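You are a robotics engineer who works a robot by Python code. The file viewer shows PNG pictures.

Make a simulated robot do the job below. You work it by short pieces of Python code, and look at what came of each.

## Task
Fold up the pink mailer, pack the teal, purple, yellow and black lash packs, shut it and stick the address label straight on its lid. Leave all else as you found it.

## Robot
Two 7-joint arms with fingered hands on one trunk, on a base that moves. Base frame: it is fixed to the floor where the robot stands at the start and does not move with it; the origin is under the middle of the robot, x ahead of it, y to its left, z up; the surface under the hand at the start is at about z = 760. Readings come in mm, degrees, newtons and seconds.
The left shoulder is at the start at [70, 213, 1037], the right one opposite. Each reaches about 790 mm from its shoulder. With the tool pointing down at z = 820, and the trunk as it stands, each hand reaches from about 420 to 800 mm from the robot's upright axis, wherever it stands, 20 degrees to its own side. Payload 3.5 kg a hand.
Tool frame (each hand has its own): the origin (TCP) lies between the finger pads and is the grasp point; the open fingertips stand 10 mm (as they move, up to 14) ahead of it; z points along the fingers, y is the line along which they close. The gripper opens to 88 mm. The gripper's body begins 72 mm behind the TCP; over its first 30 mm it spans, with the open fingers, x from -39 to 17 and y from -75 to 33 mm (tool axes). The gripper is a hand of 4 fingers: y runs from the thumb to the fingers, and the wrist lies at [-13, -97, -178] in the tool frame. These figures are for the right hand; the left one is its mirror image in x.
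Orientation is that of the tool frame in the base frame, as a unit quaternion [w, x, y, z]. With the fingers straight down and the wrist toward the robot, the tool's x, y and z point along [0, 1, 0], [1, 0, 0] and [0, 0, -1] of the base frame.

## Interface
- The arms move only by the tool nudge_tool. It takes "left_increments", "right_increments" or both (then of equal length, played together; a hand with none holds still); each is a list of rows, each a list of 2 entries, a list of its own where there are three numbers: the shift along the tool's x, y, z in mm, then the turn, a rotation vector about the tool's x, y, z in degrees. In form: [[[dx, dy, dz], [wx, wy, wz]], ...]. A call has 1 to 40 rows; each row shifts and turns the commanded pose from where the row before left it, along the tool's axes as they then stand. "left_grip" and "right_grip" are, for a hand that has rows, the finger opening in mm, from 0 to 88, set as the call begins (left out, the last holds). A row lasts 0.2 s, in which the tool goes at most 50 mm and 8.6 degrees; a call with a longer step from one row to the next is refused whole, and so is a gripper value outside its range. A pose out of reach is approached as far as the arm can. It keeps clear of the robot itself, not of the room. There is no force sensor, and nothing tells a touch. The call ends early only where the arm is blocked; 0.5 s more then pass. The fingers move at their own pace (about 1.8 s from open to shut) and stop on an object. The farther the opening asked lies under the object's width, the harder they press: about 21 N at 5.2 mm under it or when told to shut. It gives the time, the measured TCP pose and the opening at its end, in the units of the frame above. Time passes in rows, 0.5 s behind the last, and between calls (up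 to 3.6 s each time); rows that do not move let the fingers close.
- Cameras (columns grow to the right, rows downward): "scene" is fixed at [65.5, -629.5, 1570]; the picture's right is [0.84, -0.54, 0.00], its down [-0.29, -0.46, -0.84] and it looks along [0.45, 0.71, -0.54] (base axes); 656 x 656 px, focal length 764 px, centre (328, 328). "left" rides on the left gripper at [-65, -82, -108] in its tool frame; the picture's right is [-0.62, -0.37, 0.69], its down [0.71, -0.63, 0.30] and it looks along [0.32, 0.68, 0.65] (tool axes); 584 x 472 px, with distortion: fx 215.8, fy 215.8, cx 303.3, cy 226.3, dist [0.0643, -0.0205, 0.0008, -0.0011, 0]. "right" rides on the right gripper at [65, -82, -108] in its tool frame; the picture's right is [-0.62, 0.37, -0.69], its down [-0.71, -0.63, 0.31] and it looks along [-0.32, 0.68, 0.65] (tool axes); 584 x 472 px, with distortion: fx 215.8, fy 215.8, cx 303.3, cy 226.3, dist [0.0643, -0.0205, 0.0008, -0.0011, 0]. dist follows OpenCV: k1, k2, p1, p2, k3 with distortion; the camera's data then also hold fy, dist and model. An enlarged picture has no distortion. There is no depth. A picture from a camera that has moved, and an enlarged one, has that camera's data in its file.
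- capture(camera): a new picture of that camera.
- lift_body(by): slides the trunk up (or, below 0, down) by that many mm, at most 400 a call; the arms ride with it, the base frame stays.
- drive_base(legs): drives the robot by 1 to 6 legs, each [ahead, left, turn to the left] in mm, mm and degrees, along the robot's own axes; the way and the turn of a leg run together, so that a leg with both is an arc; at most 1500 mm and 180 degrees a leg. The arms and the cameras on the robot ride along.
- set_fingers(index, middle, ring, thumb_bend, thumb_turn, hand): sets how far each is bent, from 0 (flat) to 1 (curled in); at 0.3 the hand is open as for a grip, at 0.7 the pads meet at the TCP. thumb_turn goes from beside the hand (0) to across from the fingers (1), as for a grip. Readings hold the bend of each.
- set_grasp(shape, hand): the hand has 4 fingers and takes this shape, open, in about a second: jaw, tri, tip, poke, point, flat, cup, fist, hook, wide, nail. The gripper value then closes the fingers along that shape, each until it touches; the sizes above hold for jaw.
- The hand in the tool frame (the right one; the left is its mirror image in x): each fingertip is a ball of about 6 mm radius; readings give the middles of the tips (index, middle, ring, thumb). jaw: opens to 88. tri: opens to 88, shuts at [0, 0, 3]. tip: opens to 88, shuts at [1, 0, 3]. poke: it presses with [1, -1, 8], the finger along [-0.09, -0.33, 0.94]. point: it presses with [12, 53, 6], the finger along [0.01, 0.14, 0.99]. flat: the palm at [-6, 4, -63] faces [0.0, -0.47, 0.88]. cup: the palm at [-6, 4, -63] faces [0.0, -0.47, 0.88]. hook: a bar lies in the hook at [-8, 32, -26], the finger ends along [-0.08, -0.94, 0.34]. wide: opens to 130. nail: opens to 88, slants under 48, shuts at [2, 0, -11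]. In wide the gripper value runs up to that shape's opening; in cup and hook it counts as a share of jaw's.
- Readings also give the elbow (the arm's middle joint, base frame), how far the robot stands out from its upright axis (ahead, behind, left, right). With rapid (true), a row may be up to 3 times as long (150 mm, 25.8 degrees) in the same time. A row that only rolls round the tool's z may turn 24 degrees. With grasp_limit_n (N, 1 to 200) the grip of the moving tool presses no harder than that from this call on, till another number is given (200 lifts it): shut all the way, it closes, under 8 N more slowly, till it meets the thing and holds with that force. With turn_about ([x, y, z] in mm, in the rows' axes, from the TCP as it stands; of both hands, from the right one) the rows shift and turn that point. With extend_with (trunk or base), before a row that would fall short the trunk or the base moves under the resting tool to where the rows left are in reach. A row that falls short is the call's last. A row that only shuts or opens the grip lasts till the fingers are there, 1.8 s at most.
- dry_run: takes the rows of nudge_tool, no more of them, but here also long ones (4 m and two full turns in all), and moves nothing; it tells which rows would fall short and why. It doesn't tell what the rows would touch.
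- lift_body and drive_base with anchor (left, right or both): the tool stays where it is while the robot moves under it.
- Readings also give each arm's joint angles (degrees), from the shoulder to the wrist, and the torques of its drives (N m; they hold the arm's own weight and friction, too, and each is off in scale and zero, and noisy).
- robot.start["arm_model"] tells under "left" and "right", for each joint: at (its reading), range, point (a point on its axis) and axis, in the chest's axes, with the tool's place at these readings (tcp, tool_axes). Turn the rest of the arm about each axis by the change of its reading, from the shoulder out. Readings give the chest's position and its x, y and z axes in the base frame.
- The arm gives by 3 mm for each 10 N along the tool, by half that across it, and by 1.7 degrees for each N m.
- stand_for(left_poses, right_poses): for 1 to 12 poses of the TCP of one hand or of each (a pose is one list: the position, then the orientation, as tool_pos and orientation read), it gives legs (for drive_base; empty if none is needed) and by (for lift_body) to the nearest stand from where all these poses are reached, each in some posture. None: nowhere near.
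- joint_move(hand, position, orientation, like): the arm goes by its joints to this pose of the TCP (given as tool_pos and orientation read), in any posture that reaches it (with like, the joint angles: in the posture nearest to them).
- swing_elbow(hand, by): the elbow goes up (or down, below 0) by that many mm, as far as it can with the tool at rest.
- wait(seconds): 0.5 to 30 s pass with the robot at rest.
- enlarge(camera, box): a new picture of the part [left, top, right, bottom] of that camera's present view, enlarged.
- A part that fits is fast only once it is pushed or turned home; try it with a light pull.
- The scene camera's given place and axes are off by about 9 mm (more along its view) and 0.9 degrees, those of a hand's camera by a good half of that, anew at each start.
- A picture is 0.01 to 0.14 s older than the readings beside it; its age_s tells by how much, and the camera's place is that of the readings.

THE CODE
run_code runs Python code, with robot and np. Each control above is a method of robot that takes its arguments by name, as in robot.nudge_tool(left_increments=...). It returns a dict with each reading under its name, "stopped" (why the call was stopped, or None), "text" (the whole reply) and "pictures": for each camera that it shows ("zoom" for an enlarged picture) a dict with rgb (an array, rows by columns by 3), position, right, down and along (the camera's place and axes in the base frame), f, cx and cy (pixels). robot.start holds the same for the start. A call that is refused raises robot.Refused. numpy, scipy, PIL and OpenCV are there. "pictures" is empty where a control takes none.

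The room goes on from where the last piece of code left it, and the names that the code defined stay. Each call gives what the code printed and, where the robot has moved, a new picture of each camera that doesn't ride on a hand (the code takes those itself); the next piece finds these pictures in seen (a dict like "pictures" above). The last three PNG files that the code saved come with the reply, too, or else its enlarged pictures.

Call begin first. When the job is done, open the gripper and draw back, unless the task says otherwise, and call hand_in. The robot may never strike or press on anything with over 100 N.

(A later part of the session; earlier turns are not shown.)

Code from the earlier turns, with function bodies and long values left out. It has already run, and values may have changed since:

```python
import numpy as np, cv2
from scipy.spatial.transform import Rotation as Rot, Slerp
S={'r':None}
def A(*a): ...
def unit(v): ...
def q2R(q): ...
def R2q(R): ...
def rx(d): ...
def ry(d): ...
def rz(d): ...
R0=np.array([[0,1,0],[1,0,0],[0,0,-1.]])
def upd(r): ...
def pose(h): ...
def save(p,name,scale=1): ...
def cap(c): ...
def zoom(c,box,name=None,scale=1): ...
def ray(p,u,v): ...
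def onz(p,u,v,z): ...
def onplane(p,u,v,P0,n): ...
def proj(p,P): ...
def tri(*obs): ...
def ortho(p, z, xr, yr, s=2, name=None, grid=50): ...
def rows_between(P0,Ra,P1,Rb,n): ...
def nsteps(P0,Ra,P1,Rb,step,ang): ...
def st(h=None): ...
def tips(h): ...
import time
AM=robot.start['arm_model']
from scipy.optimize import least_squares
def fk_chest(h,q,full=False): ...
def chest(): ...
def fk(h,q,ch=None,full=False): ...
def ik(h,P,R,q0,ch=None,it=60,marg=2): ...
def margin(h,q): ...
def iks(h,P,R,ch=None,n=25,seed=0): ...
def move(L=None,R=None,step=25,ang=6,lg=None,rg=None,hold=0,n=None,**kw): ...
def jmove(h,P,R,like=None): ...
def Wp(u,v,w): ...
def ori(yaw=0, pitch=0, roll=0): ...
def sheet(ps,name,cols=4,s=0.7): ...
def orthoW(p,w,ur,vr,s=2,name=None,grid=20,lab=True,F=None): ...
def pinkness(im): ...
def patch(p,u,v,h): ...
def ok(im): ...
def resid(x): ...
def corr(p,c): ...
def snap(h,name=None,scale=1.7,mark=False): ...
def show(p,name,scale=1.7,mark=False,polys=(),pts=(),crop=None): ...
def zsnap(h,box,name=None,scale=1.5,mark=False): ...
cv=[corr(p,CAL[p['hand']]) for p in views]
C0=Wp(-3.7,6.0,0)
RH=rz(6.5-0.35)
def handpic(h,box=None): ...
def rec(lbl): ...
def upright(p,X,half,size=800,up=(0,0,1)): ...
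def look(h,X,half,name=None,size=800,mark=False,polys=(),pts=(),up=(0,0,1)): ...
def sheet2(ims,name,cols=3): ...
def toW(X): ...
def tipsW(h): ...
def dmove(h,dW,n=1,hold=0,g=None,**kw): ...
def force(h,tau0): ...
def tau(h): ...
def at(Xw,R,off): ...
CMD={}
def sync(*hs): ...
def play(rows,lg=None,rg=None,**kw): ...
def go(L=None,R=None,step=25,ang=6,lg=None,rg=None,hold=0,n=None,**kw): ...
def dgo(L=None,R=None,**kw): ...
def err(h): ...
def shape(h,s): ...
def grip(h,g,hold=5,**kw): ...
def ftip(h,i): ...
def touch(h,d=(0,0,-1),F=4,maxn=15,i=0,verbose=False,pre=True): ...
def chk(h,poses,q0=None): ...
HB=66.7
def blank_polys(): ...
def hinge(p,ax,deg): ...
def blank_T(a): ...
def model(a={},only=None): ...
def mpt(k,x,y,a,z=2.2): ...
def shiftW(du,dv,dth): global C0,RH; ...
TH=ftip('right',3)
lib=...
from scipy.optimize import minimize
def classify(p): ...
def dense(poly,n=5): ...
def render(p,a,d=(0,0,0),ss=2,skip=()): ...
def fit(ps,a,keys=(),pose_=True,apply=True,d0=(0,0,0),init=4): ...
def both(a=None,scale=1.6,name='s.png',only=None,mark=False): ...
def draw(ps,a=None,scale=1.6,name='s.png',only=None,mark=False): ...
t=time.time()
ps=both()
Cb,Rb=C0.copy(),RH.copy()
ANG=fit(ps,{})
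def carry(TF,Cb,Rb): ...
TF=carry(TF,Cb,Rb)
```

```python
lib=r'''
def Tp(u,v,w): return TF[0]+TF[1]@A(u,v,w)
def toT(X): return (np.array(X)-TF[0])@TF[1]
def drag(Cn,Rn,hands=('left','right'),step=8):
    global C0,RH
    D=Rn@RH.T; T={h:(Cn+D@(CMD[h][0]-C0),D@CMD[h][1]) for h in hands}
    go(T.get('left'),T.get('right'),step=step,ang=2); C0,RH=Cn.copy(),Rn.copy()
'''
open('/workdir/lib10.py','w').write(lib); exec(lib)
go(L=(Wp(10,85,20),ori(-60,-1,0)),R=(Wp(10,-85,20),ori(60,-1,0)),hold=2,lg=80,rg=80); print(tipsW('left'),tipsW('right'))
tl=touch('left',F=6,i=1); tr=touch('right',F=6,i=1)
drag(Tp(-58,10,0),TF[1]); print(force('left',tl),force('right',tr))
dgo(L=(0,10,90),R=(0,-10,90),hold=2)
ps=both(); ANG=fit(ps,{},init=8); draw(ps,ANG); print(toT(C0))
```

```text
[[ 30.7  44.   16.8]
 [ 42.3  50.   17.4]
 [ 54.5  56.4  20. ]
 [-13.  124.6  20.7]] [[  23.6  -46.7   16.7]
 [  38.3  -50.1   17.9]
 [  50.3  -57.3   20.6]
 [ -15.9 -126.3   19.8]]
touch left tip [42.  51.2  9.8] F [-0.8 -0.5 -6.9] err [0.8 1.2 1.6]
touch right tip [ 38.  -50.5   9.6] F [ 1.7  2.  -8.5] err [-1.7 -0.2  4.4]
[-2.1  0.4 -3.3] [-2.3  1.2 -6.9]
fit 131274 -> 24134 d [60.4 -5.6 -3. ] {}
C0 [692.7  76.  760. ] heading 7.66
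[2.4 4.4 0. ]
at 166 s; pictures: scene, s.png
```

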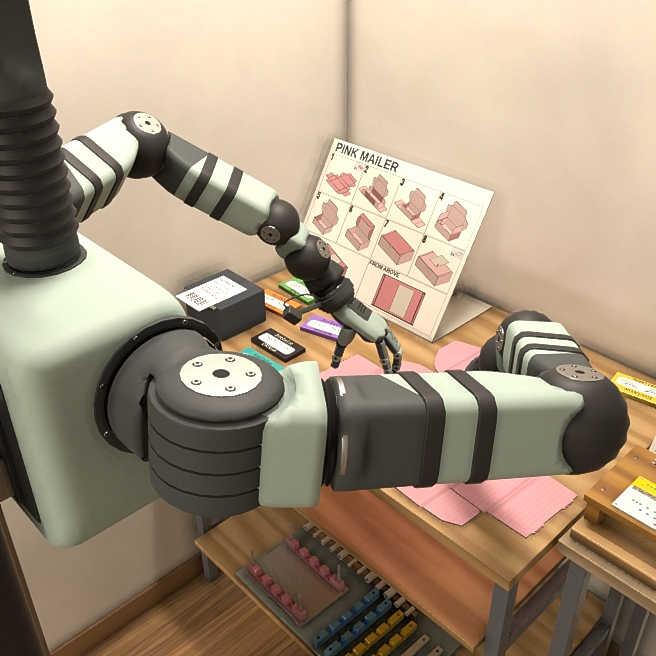

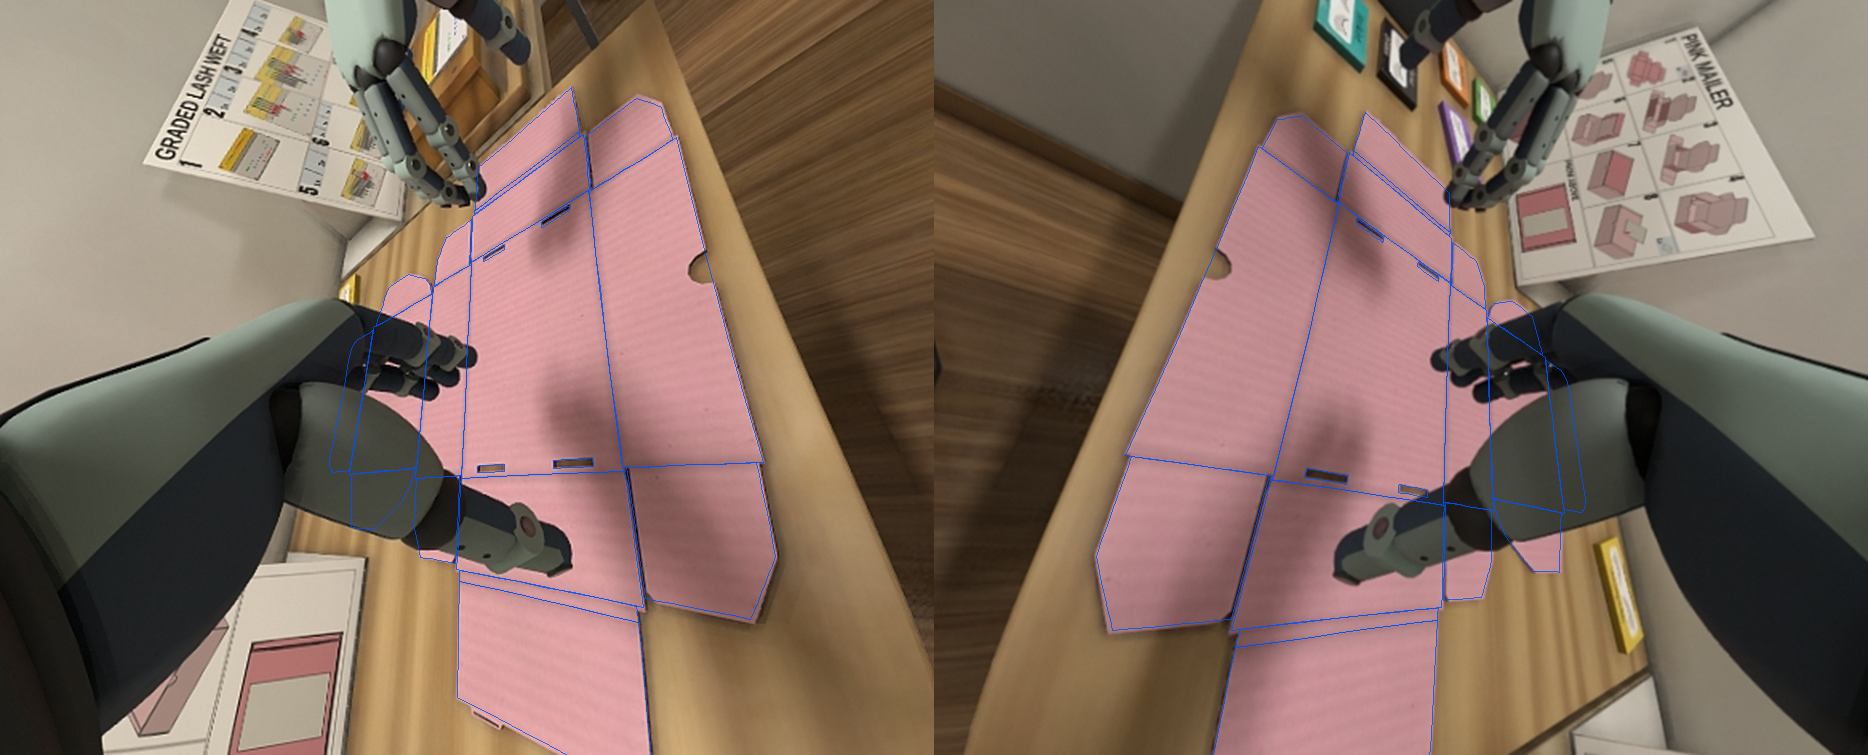

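```python
go(L=(Wp(-10,130,90),ori(-50,0,0)),R=(Wp(-10,-130,90),ori(50,0,0)))
shape('left','flat'); shape('right','flat'); upd(robot.wait(seconds=1))
print(S['r']['left_fingertips'],S['r']['right_fingertips'],S['r']['left_bend'])
a=look('right',pose('left')[0]+A(0,0,30),130,mark=True); b=look('left',pose('right')[0]+A(0,0,30),130,mark=True); sheet2([a['im'],b['im']],'s.png',2)
```

```text
[[-10.0, 81.0, -19.7], [9.5, 89.2, -16.3], [27.2, 82.7, -20.2], [-34.3, 46.7, -39.4]] [[10.0, 82.6, -20.7], [-8.8, 86.3, -11.4], [-27.4, 82.3, -20.6], [34.1, 47.3, -38.4]] [0.0, 0.0, 0.0, 0.7, 0.0]
at 170 s; pictures: scene, s.png
```

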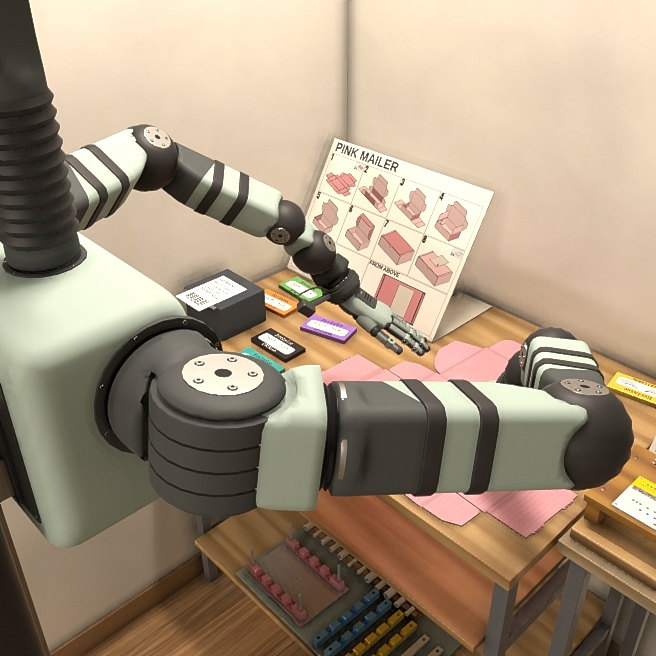

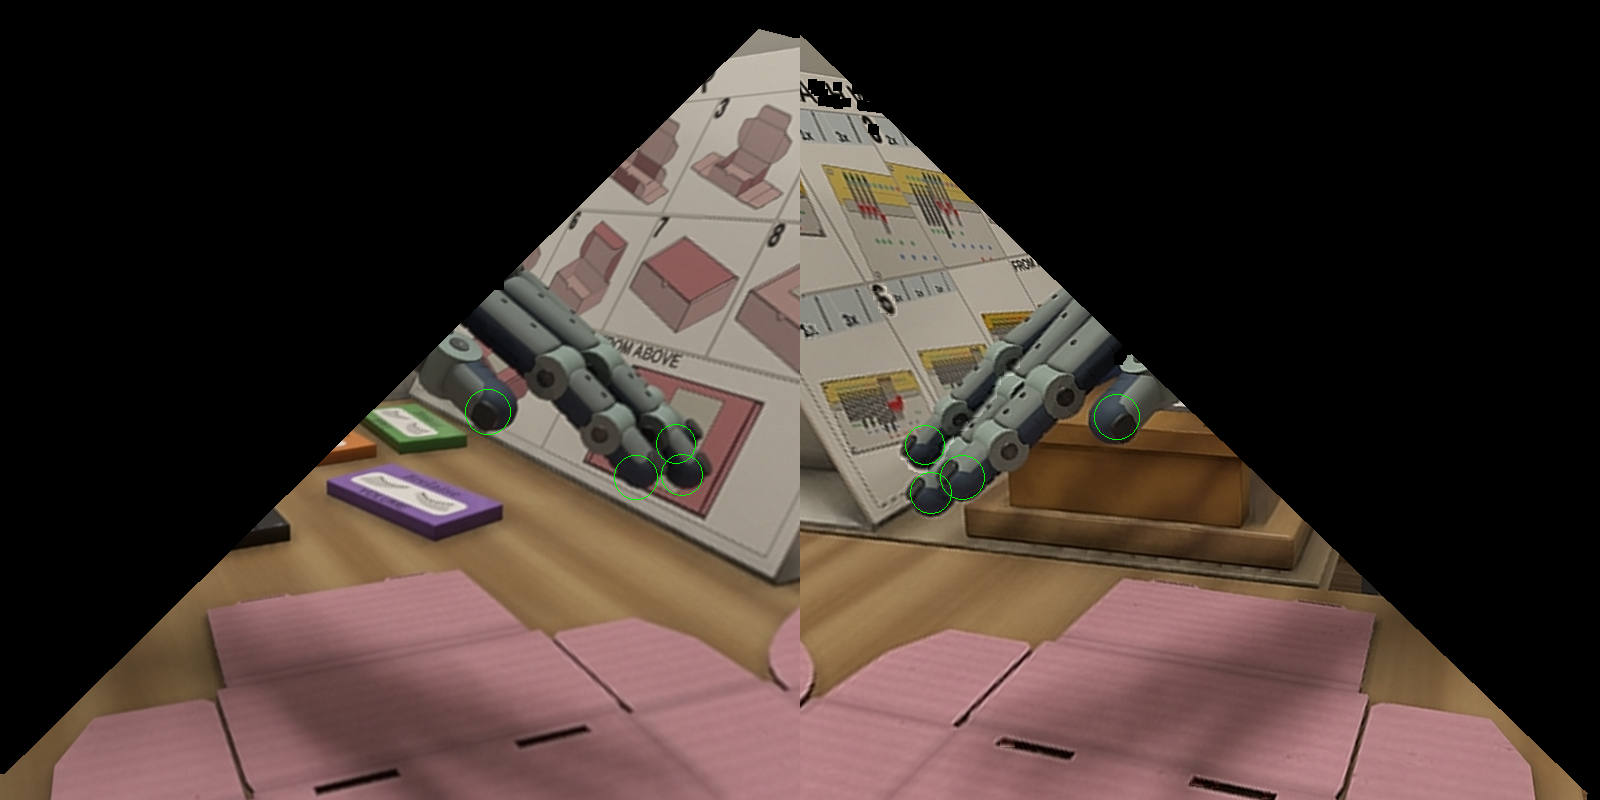

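```python
ML,MR=ftip('left',1),ftip('right',1)
go(L=at((20,65,16),ori(-30,-5,0),ML),R=at((20,-65,16),ori(30,-5,0),MR),hold=2); print(tipsW('left'),tipsW('right'))
tl=touch('left',F=5,i=1,maxn=20); tr=touch('right',F=5,i=1,maxn=20); print(tipsW('left'),tipsW('right'))
drag(Tp(-58,10,0),TF[1]); print(force('left',tl),force('right',tr))
dgo(L=(-20,10,90),R=(-20,-10,90),hold=2)
ps=both(); ANG=fit(ps,{},init=8); draw(ps,ANG); print(toT(C0))
```

```text
[[  5.7  52.6  18.9]
 [ 22.3  65.6  14.8]
 [ 25.8  84.   19.3]
 [-34.5  47.7  41.5]] [[  4.6 -48.8  27.2]
 [ 15.8 -64.   16.8]
 [ 23.1 -81.3  27. ]
 [-36.6 -44.9  47.8]]
touch left tip [20.9 64.   7.8] F [-0.7  0.7 -5.1] err [0.6 0.2 2.5]
touch right tip [ 21.6 -60.5   7.1] F [ 0.9  0.2 -5.1] err [-1.5  2.1  2.1]
[[  5.1  52.3  10.3]
 [ 21.8  64.6   6.4]
 [ 25.2  83.7  10.7]
 [-35.5  47.7  32.3]] [[  6.1 -47.9  11.4]
 [ 21.6 -60.5   7.1]
 [ 24.7 -80.4  11.4]
 [-35.3 -44.1  31.6]]
[-4.3  0.6 -5.3] [-3.  -0.3 -3.7]
fit 70184 -> 18977 d [43.  -4.5 -2. ] {}
C0 [675.4  73.8 760. ] heading 8.7
[-15.    5.5   0. ]
at 194 s; pictures: scene, s.png
```

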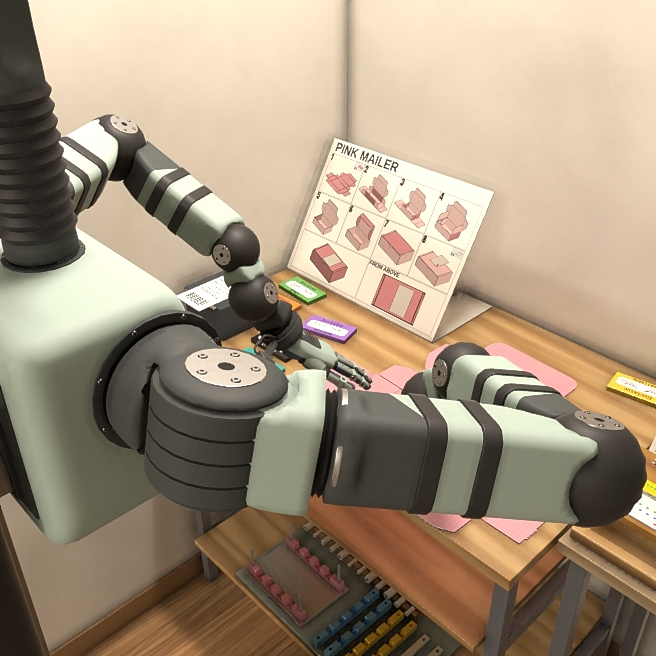

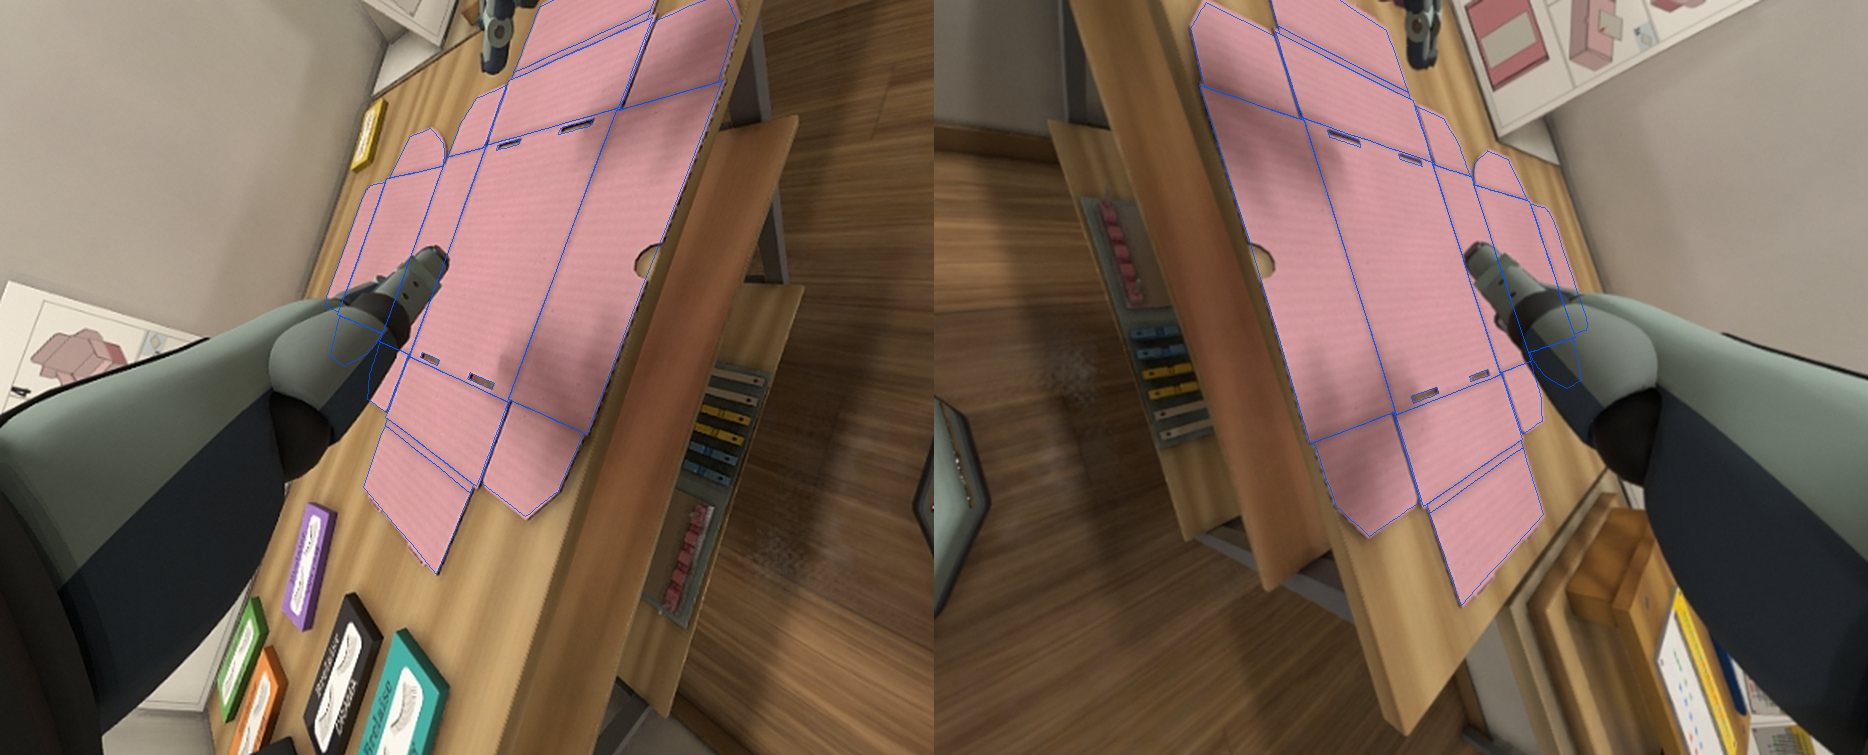

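```python
go(L=(Wp(30,200,80),ori(-15,-8,0)),R=(Wp(30,-200,80),ori(15,-8,0)))
shape('left','nail'); shape('right','nail'); go(L=(None,None),R=(None,None),lg=44,rg=44,hold=7)
IL,IR=ftip('left',0),ftip('right',0); print(IL,IR)
go(L=at((80,203,13),ori(-15,-8,0),IL),R=at((80,-203,13),ori(15,-8,0),IR),hold=2); print(tipsW('left'),tipsW('right'))
tl=touch('left',F=1.5,i=0,maxn=20); tr=touch('right',F=1.5,i=0,maxn=20)
dgo(L=(-12,0,0),R=(-12,0,0),step=4)
drag(Tp(-58,8,0),TF[1],step=6); print(force('left',tl),force('right',tr))
dgo(L=(4,0,0),R=(4,0,0))
dgo(L=(0,0,20),R=(0,0,20))
go(L=(Wp(-10,120,110),ori(-55,0,0)),R=(Wp(-10,-120,110),ori(55,0,0)),hold=2)
ps=both(); ANG=fit(ps,{},init=8); draw(ps,ANG); print(toT(C0))
```

```text
[ -0.6  27.8 -10. ] [ 1.3 28.3 -9.9]
[[ 79.9 202.3  14.1]
 [ 56.1 216.5  47.4]
 [ 57.6 230.5  54.5]
 [ 25.7 216.   21.8]] [[  76.9 -201.3   13.3]
 [  52.4 -216.7   47.7]
 [  55.1 -230.3   53.2]
 [  22.3 -217.    22.1]]
touch left tip [ 79.2 205.    5.4] F [-0.4 -1.2 -1.8] err [-0.3  0.9 -0.5]
touch right tip [  78.3 -202.2    6.7] F [-0.3  0.5 -2.8] err [-0.6  1.2  1.3]
[-1.7 -1.  -2.4] [-1.1  0.1  0.3]
fit 37470 -> 36149 d [-0.8 -0.4 -0.5] {}
C0 [631.9  67.7 760. ] heading 10.24
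[-58.8   7.6   0. ]
at 219 s; pictures: scene, s.png
```

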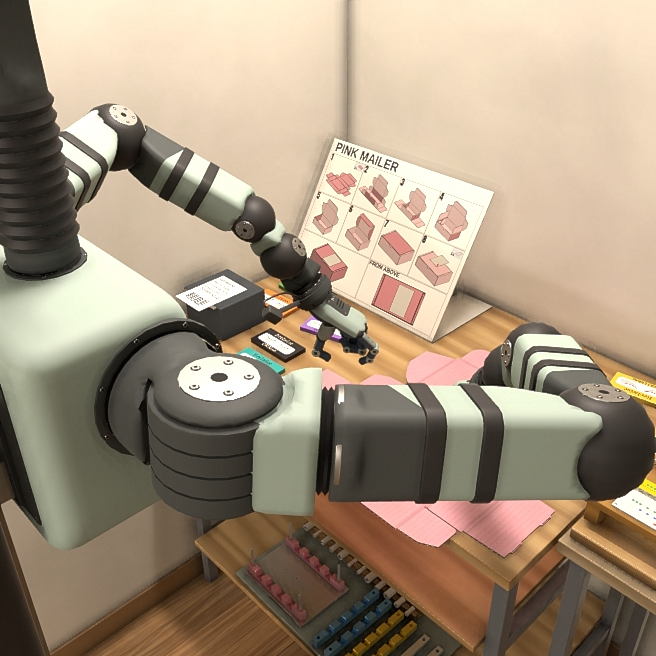

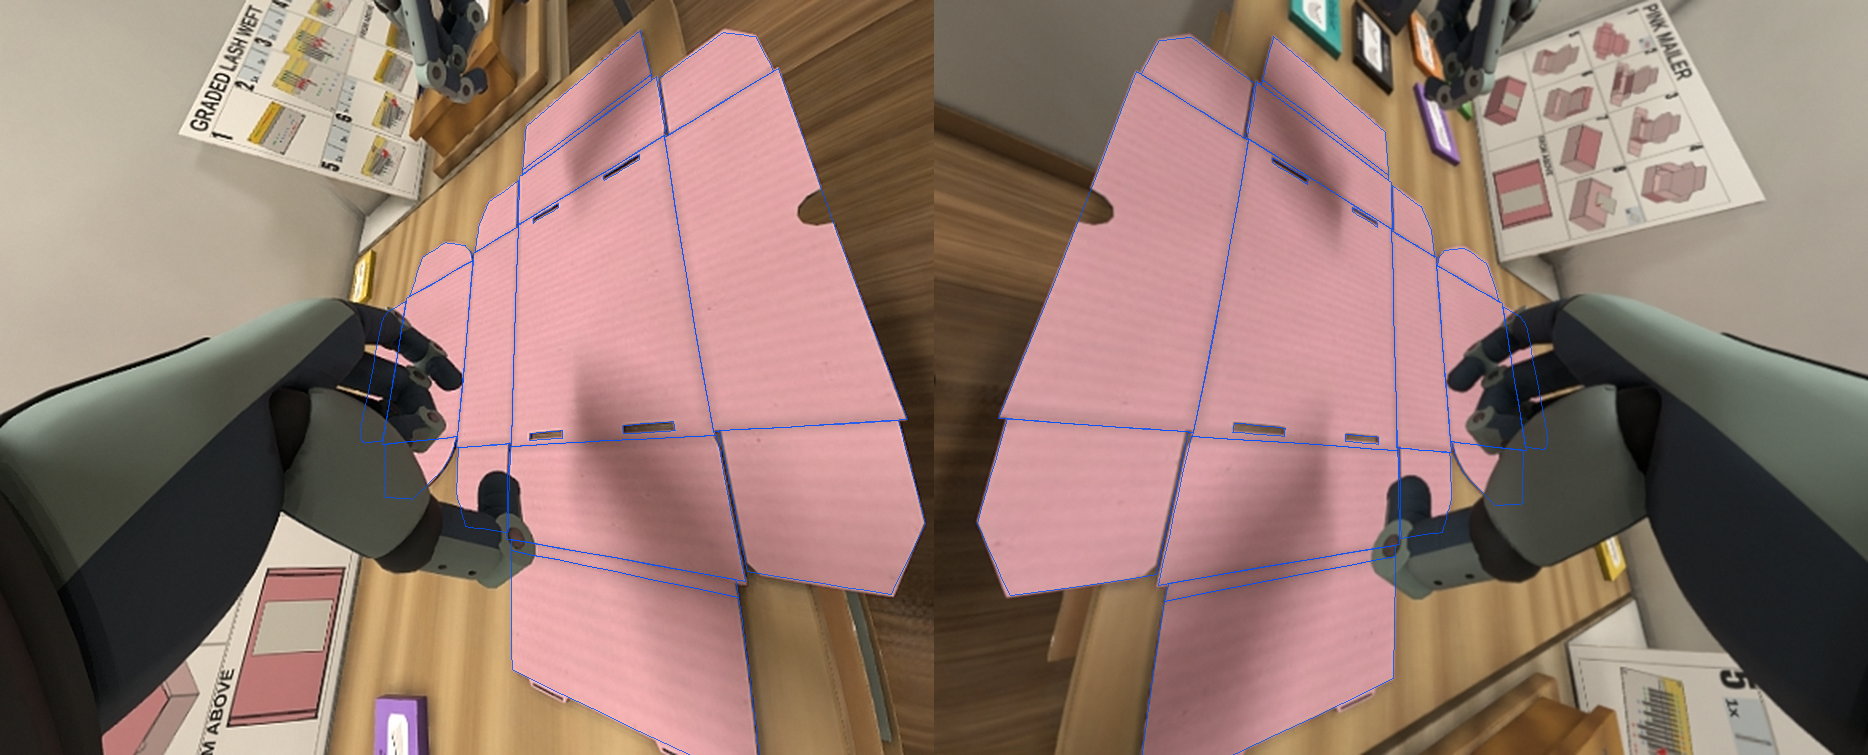

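```python
shape('left','point'); upd(robot.wait(seconds=0.8)); PL_=ftip('left',0); print(S['r']['left_fingertips'])
go(L=[at((-5,45,60),ori(-80,5,0),PL_),at((-5,45,14),ori(-80,5,0),PL_)],hold=1)
tl=touch('left',F=8,i=0,maxn=20)
TH=ftip('right',3); Rr=ori(15,30,0)
def arcF(th,r=50,off=9,v=-30):
    t=np.radians(th); return (-HB-r*np.cos(t)-off*np.sin(t), v, 1+r*np.sin(t)-off*np.cos(t))
path=[at((-160,-30,60),Rr,TH),at((-150,-30,-12),Rr,TH),at((-117,-30,-12),Rr,TH)]
chk('right',path+[at(arcF(t),Rr,TH) for t in (45,90,135)])
go(R=path,hold=1); print(tipsW('right'),err('right')); tr=tau('right')
ps=both(ANG)
```

```text
[[-12.2, 51.6, 0.1], [8.2, -5.8, -47.5], [21.8, -8.6, -52.9], [-14.6, 26.6, -22.7]]
touch left tip [-6.2 45.2  6.9] F [  1.1  -2.9 -11.9] err [-1.2  1.5  3.3]
right [-130.2  -22.4   65.2] e 0.0 m 3 [33, 28, 74, 115, -81, 47, -166]
right [-120.2  -22.4   -6.8] e 0.0 m 14 [32, 26, 71, 98, -70, 42, -145]
right [-87.2 -22.4  -6.8] e 0.0 m 23 [36, 26, 73, 94, -61, 43, -138]
right [-78.6 -22.4  35.2] e 0.0 m 22 [39, 28, 74, 103, -62, 48, -143]
right [-45.9 -22.4  56.2] e 0.1 m 32 [44, 30, 78, 103, -52, 50, -136]
right [ -7.9 -22.4  47.9] e 0.1 m 44 [46, 29, 82, 95, -40, 48, -126]
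[[ -72.4  -17.1   16. ]
 [-111.6  -34.5   27.2]
 [-112.1  -48.9   31. ]
 [-120.5  -29.2  -11. ]] (array([-3.5,  0.8,  1. ]), array([-0.1, -0.1,  0. ]))
at 232 s; pictures: scene, s.png
```

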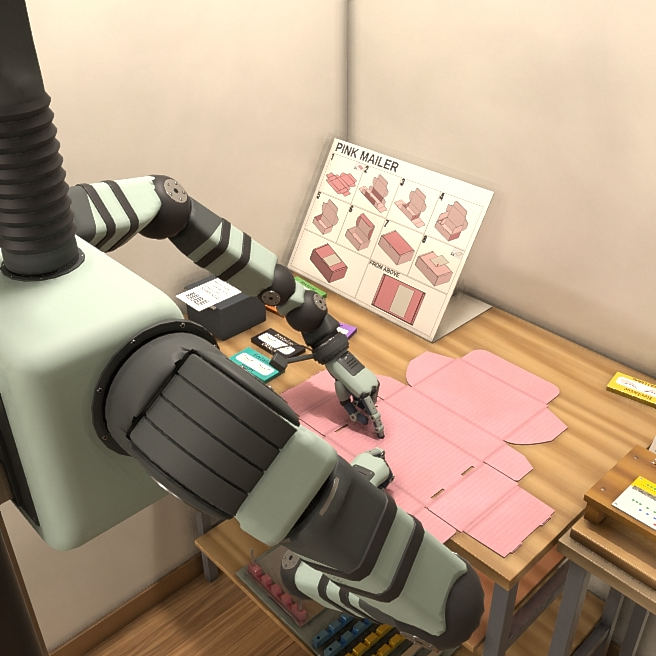

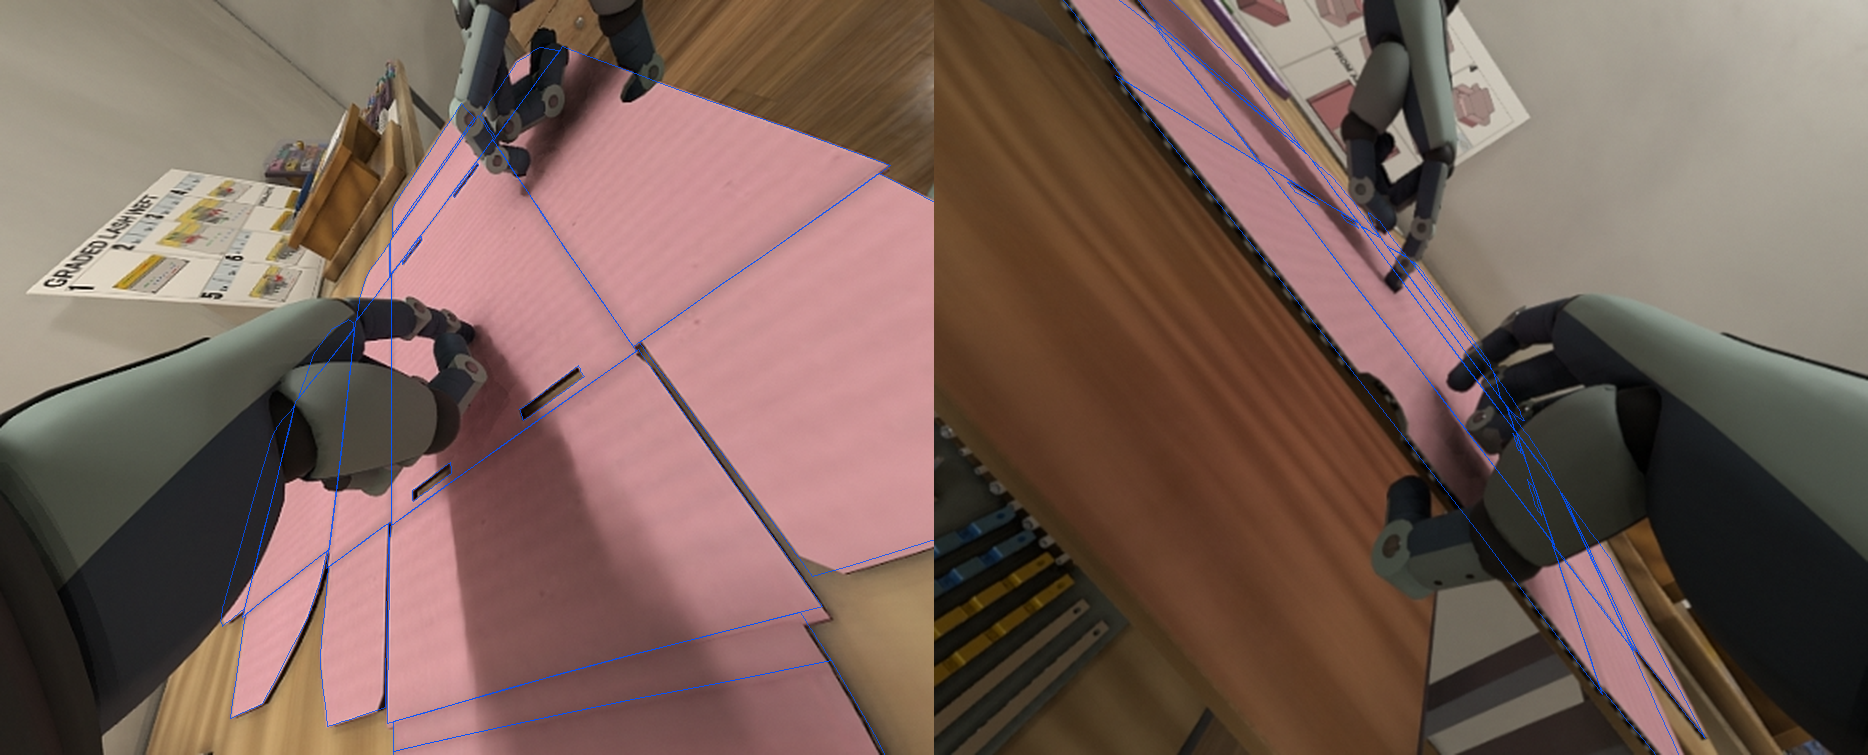

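```python
for a0,a1 in ((0,15),(15,30),(30,60),(60,90)):
    go(R=[at(arcF(t),Rr,TH) for t in np.arange(a0+5,a1+1,5)],step=8); print(a1,tipsW('right')[3],force('right',tr),force('left',tl))
p1=snap('left'); A1=fit([p1],{'front':90},keys=['front'],apply=False)
go(R=[at(arcF(t,r=52,off=12),Rr,TH) for t in (80,65,50,35,25)],step=8,hold=3)
p2=snap('left'); p3=snap('right'); A2=fit([p2,p3],{'front':60},keys=['front'],apply=False)
sheet2([show(p1,None,1.3,polys=model(A1)),show(p2,None,1.3,polys=model(A2)),show(p3,None,1.3,polys=model(A2))],'s.png',2)
```

```text
15 [-120.3  -29.7    4.8] [2.2 0.9 1.2] [ 0.4  0.2 -9.6]
30 [-116.1  -29.2   19.2] [1.5 1.4 4. ] [ -0.3   0.1 -12.2]
60 [-104.1  -29.6   40.7] [7.5 4.1 0.8] [ -1.7   1.1 -12.6]
90 [-78.8 -30.6  53.2] [11.2  4.5 -2.6] [-3.2  2.  -9.4]
fit 24885 -> 19907 d [-20.8  25.3  -7.7] {'front': 121}
fit 49245 -> 29056 d [ 8.7 -0.3  4. ] {'front': 26}
at 241 s; pictures: scene, s.png
```

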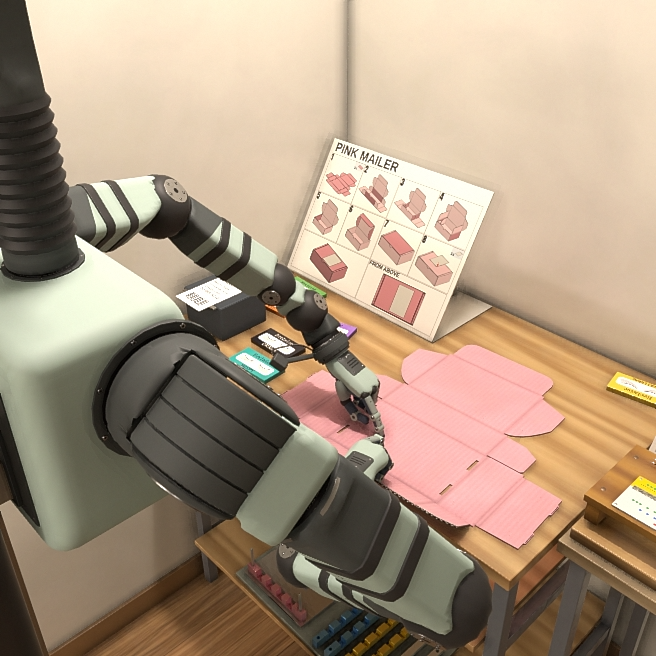

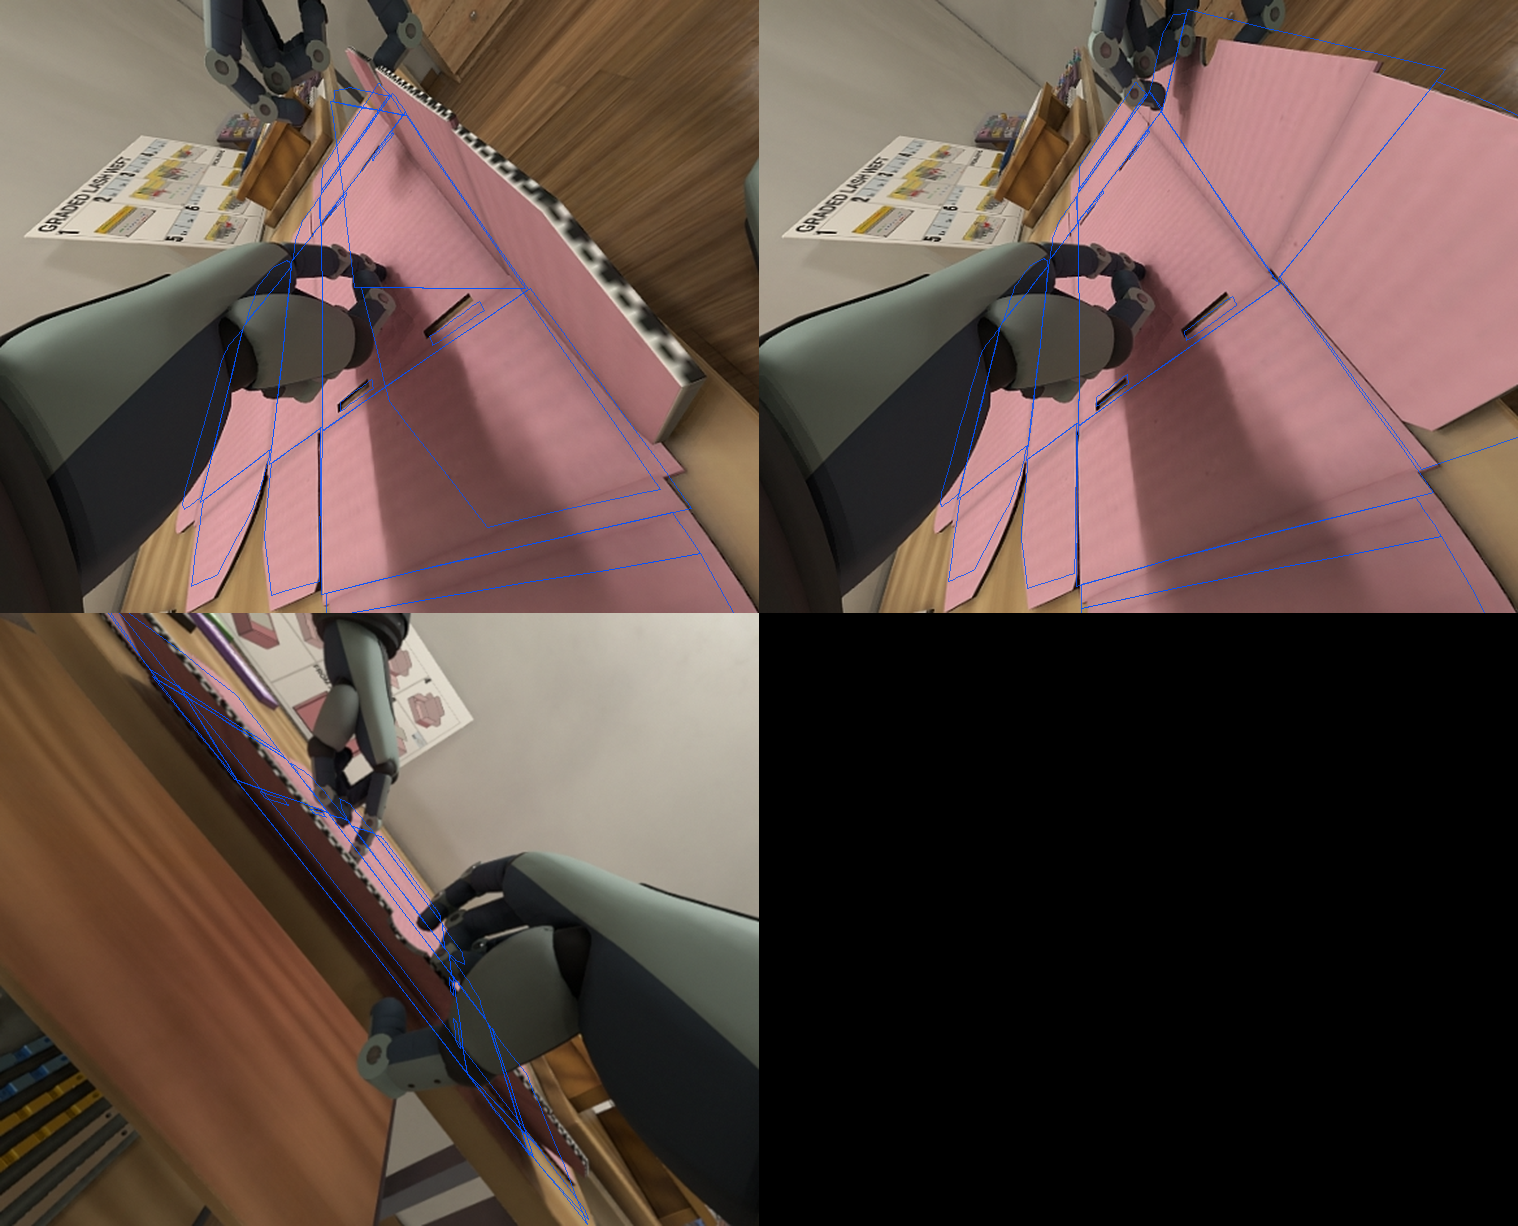

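```python
dgo(R=(-35,0,0)); 
go(R=[at((-170,-60,80),Rr,TH),(Wp(-40,-160,110),ori(70,5,0))],hold=2)
ps=both(); ANG=fit(ps,{'front':35},keys=['front'],d0=(6,0,3)); draw(ps,ANG); st()
```

```text
fit 32510 -> 28659 d [ 8.7 -0.1  4. ] {'front': 35}
C0 [640.5  69.2 760. ] heading 14.25
left P [612.9 163.9 761.3] y [0.35, -0.93, 0.1] z [0.04, -0.1, -0.99] g 80.6 point j [81, 23, 46, 64, 1, -29, -106] el [382, 344, 1139]
right P [619.4 -97.8 870.6] y [0.17, 0.98, 0.09] z [0.02, 0.09, -1.0] g 43.7 nail j [84, 54, 75, 97, 33, -13, -115] el [446, -403, 1171]
at 245 s; pictures: scene, s.png
```

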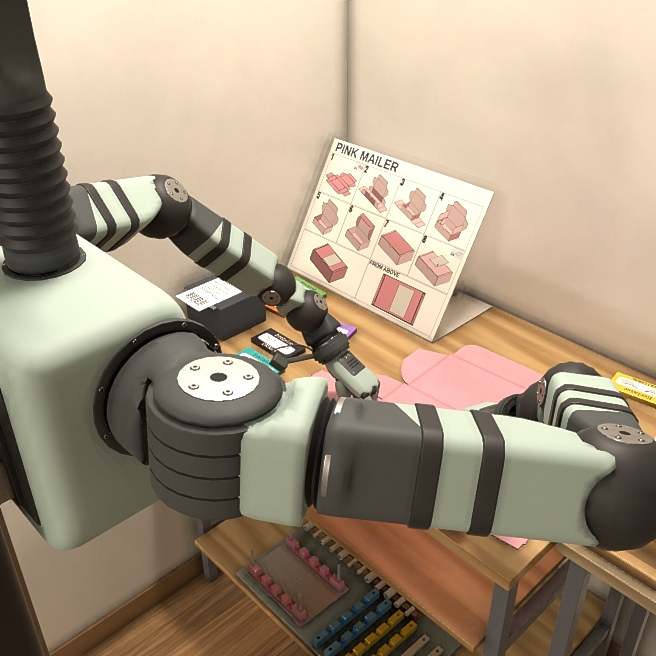

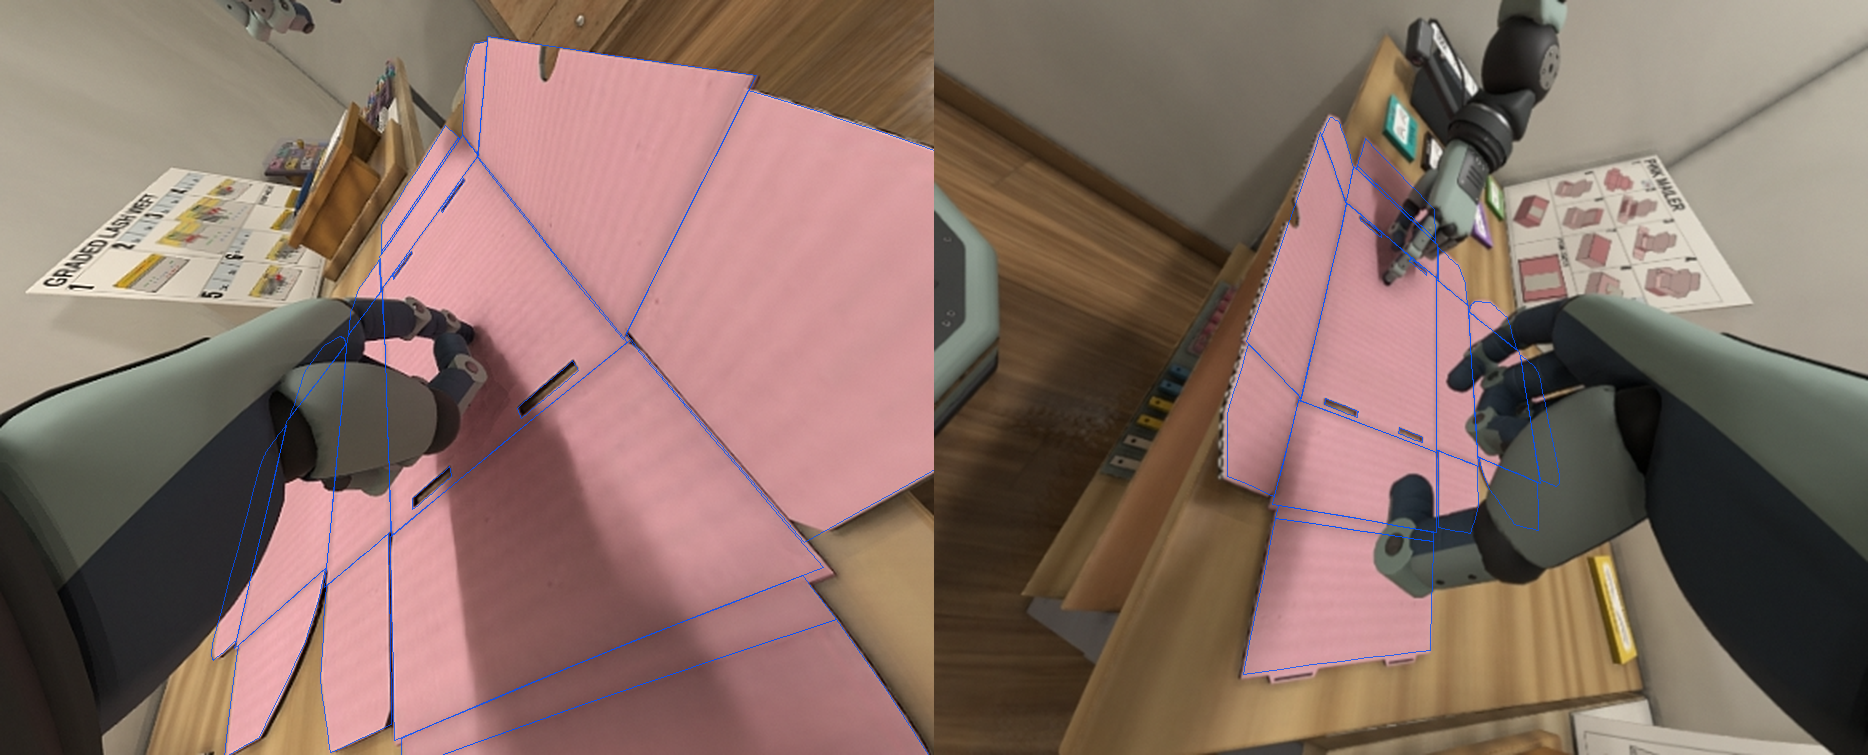

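```python
dgo(L=(0,0,90))
GD={'left':[],'right':[]}
def logg():
    for h in GD: GD[h].append((np.array(S['r'][h+'_joint angles']),tau(h)))
rng=np.random.default_rng(1)
def oriT(yaw=0,pitch=0,roll=0): return TF[1]@rz(yaw)@ry(-pitch)@rx(roll)@R0
for k in range(26):
    u=rng.uniform(-170,30); v=rng.uniform(130,210); w=rng.uniform(110,200); yaw=rng.uniform(0,90); pi=rng.uniform(-20,25); ro=rng.uniform(-15,15)
    L=(Tp(u,v+10,w),oriT(-yaw,pi,-ro)); R=(Tp(u,-v+10,w),oriT(yaw,pi,ro))
    if min(margin(h,ik(h,*t,S['r'][h+'_joint angles'])[0]) for h,t in (('left',L),('right',R)))<6: continue
    go(L=L,R=R,step=40,ang=8); logg()
    d=rng.normal(size=3)*6; dgo(L=d,R=d); logg()
lib=r'''
def greg(h,q):
    m=AM[h]; R=np.eye(3); t=np.zeros(3); pts=[]; axs=[]; Rs=[]
    for i in range(7):
        p=np.array(m['point'][i]); a=unit(m['axis'][i]); pts.append((R@p+t)/1000); axs.append(R@a)
        Ri=Rot.from_rotvec(a*np.radians(q[i]-m['at'][i])).as_matrix(); t=R@(p-Ri@p)+t; R=R@Ri; Rs.append(R)
    g=A(0,0,9.81); Y=np.zeros((7,28))
    for j in range(7):
        for i in range(j,7):
            Y[j,4*i]=axs[j]@np.cross(pts[i]-pts[j],g)
            for k in range(3): Y[j,4*i+1+k]=axs[j]@np.cross(Rs[i][:,k]*0.1,g)
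    return Y
GM={}
def gfit(h):
    Y=np.array([greg(h,q) for q,t in GD[h]]); T=np.array([t for q,t in GD[h]]); w=A(1,1,1.5,1.5,6,6,6)
    f=lambda x: np.r_[(((Y@x[:28])*(1+x[28:35])+x[35:]-T)*w).ravel(),(x[:28]-np.tile([1,0,0,0],7))*0.2,x[28:35]*8,x[35:]*w*0.7]
    s=least_squares(f,np.zeros(42)); GM[h]=s.x; print(h,len(T),np.round(((Y@s.x[:28])*(1+s.x[28:35])+s.x[35:]-T).std(0),2).tolist())
def tau(h):
    t=np.array(S['r'][h+'_joint torques'])
    if h in GM: x=GM[h]; t=(t-x[35:])/(1+x[28:35])-greg(h,S['r'][h+'_joint angles'])@x[:28]
    return t
def Fo(h): return force(h,np.zeros(7))
'''
open('/workdir/lib11.py','w').write(lib); exec(lib)
for h in GD: gfit(h)
print(Fo('left'),Fo('right')); st()
```

```text
left 52 [0.4, 0.38, 0.15, 0.22, 0.06, 0.06, 0.04]
right 52 [0.49, 0.43, 0.25, 0.39, 0.06, 0.07, 0.05]
[-9.1  6.1 40.5] [-10.7  -6.4  41.6]
left P [544.1 192.9 873.8] y [0.98, -0.08, -0.19] z [-0.19, -0.0, -0.98] g 0.0 point j [123, 3, 13, 112, 6, 14, -14] el [387, 257, 1346]
right P [593.6 -86.2 874.7] y [0.88, 0.43, -0.19] z [-0.18, -0.07, -0.98] g 43.7 nail j [87, 44, 78, 110, 59, 26, -44] el [474, -357, 1188]
at 316 s; pictures: scene
```

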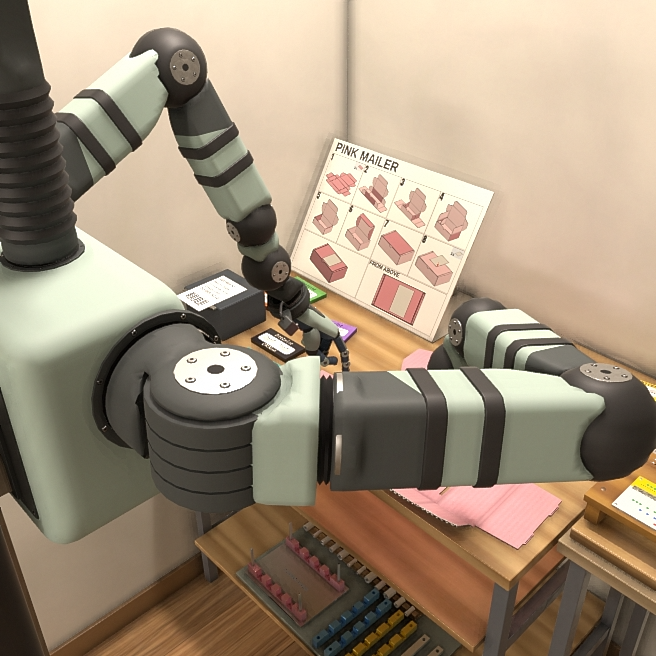

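```python
lib=r'''
def force(h,tau0):
    q=S['r'][h+'_joint angles']; p,r,pts,axs=fk(h,q,None,True); J=np.cross(axs,p-pts)/1000
    dt=tau(h)-tau0; w=A(1,1,2,1.5,6,6,6)
    return RH.T@np.linalg.lstsq(J*w[:,None],dt*w,rcond=None)[0]
'''
open('/workdir/lib12.py','w').write(lib); exec(lib)
print(Fo('left'),Fo('right'))
upd(robot.swing_elbow(hand='left',by=-150)); st('left'); print(Fo('left'))
shape('right','flat'); upd(robot.wait(seconds=0.8)); MR=ftip('right',1); print(S['r']['right_fingertips'])
PL_=ftip('left',0)
go(L=[at((22,18,80),ori(-80,0,0),PL_),at((22,18,14),ori(-80,0,0),PL_)],hold=1)
tl=touch('left',F=10,i=0,maxn=20)
Rr=ori(12,8,0)
path=[at((-150,-20,80),Rr,MR),at((-140,0,20),Rr,MR),at(arcF(28,47,8,0),Rr,MR)]
chk('right',path+[at(arcF(t,47,8,0),ori(12,p_,0),MR) for t,p_ in ((60,5),(90,0),(150,-10))])
```

```text
[0.1 0.2 0.1] [ 0.2  0.2 -0.9]
left P [544.2 194.  873.6] y [0.98, -0.08, -0.19] z [-0.19, 0.0, -0.98] g 0.0 point j [86, 40, 78, 108, 58, 27, -43] el [341, 406, 1190]
[-0.4 -0.4 -0.5]
[[10.2, 80.2, -21.2], [-9.2, 89.3, -15.4], [-27.0, 82.3, -19.5], [34.1, 46.3, -38.7]]
touch left tip [24.6 19.2  6.4] F [  0.5  -1.6 -11. ] err [0.6 1.2 4.9]
right [-236.3  -28.9   52.3] e 0.0 m 13 [56, 30, 76, 131, 58, 88, -31]
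right [-226.3   -8.9   -7.7] e 0.1 m 25 [71, 6, 47, 116, 59, 80, 4]
right [-198.3   -8.9  -11.7] e 0.2 m 19 [81, -4, 36, 112, 48, 71, 9]
right [-184.7   -9.2   14.6] e 0.1 m 21 [87, -2, 39, 116, 49, 64, 8]
right [-164.    -9.6   32.6] e 0.1 m 22 [95, -1, 39, 116, 42, 52, 3]
right [-120.5   -9.8   31.8] e 0.0 m 24 [99, 1, 39, 104, 34, 28, -9]
at 329 s; pictures: scene
```

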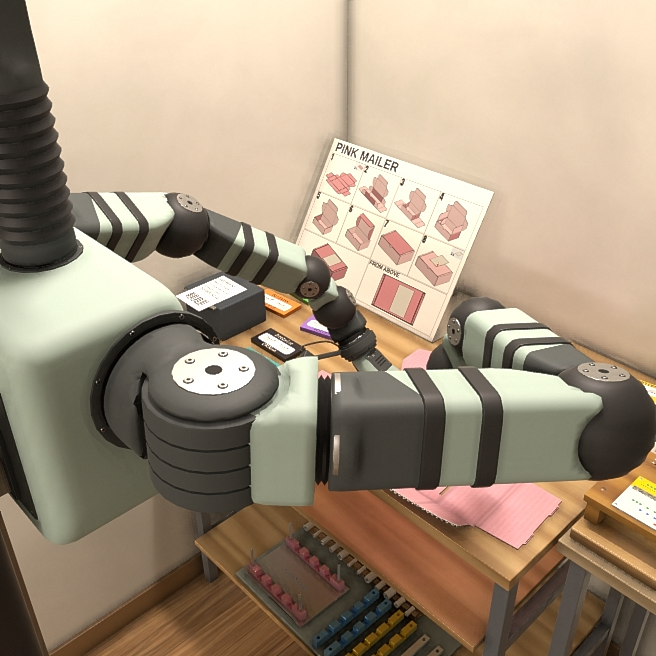

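```python
go(R=path,hold=1); print(tipsW('right')[:3],Fo('right'))
def pit(t): return float(np.interp(t,[30,60,90,150],[8,5,0,-8]))
pics=[]
for a0,a1 in ((30,45),(45,60),(60,75),(75,90),(90,105),(105,120),(120,135)):
    go(R=[at(arcF(t,47,7.5,0),ori(12,pit(t),0),MR) for t in np.arange(a0+5,a1+1,5)],step=8); print(a1,tipsW('right')[1],Fo('right'),Fo('left'))
    if a1 in(90,135): pics.append(snap('left'))
go(R=[at(arcF(t,49,9,0),ori(12,pit(t),0),MR) for t in (120,105,90,75,60)],step=8,hold=2)
pics.append(snap('left')); pics.append(snap('right'))
sheet2([show(p,None,1.3,polys=model({'front':a})) for p,a in zip(pics,(90,135,85,85))],'s.png',2)
```

```text
[[-129.    17.5   18.7]
 [-115.4    0.5   14.2]
 [-119.1  -18.4   17.3]] [0.2 0.  0.2]
45 [-110.7    0.3   30. ] [ 0.2 -0.2  0.1] [  0.7  -0.1 -13. ]
60 [-103.1    1.1   35.3] [ 2.7  0.6 -1.5] [  0.7   0.6 -12.6]
75 [-91.1   1.6  42.8] [ 6.3  1.2 -3. ] [  0.4   0.1 -13. ]
90 [-79.1   2.4  49.8] [5.4 0.8 0.7] [ -1.5  -0.1 -11.5]
105 [-66.8   1.4  49.4] [ 5.9  1.  -1. ] [ -2.8   0.8 -11.7]
120 [-54.1   3.1  48.9] [ 4.6  0.4 -1.2] [ -3.4   0.9 -11.3]
135 [-42.7   2.9  43.5] [ 6.3  0.7 -4.8] [ -3.5   1.2 -11.3]
at 343 s; pictures: scene, s.png
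```

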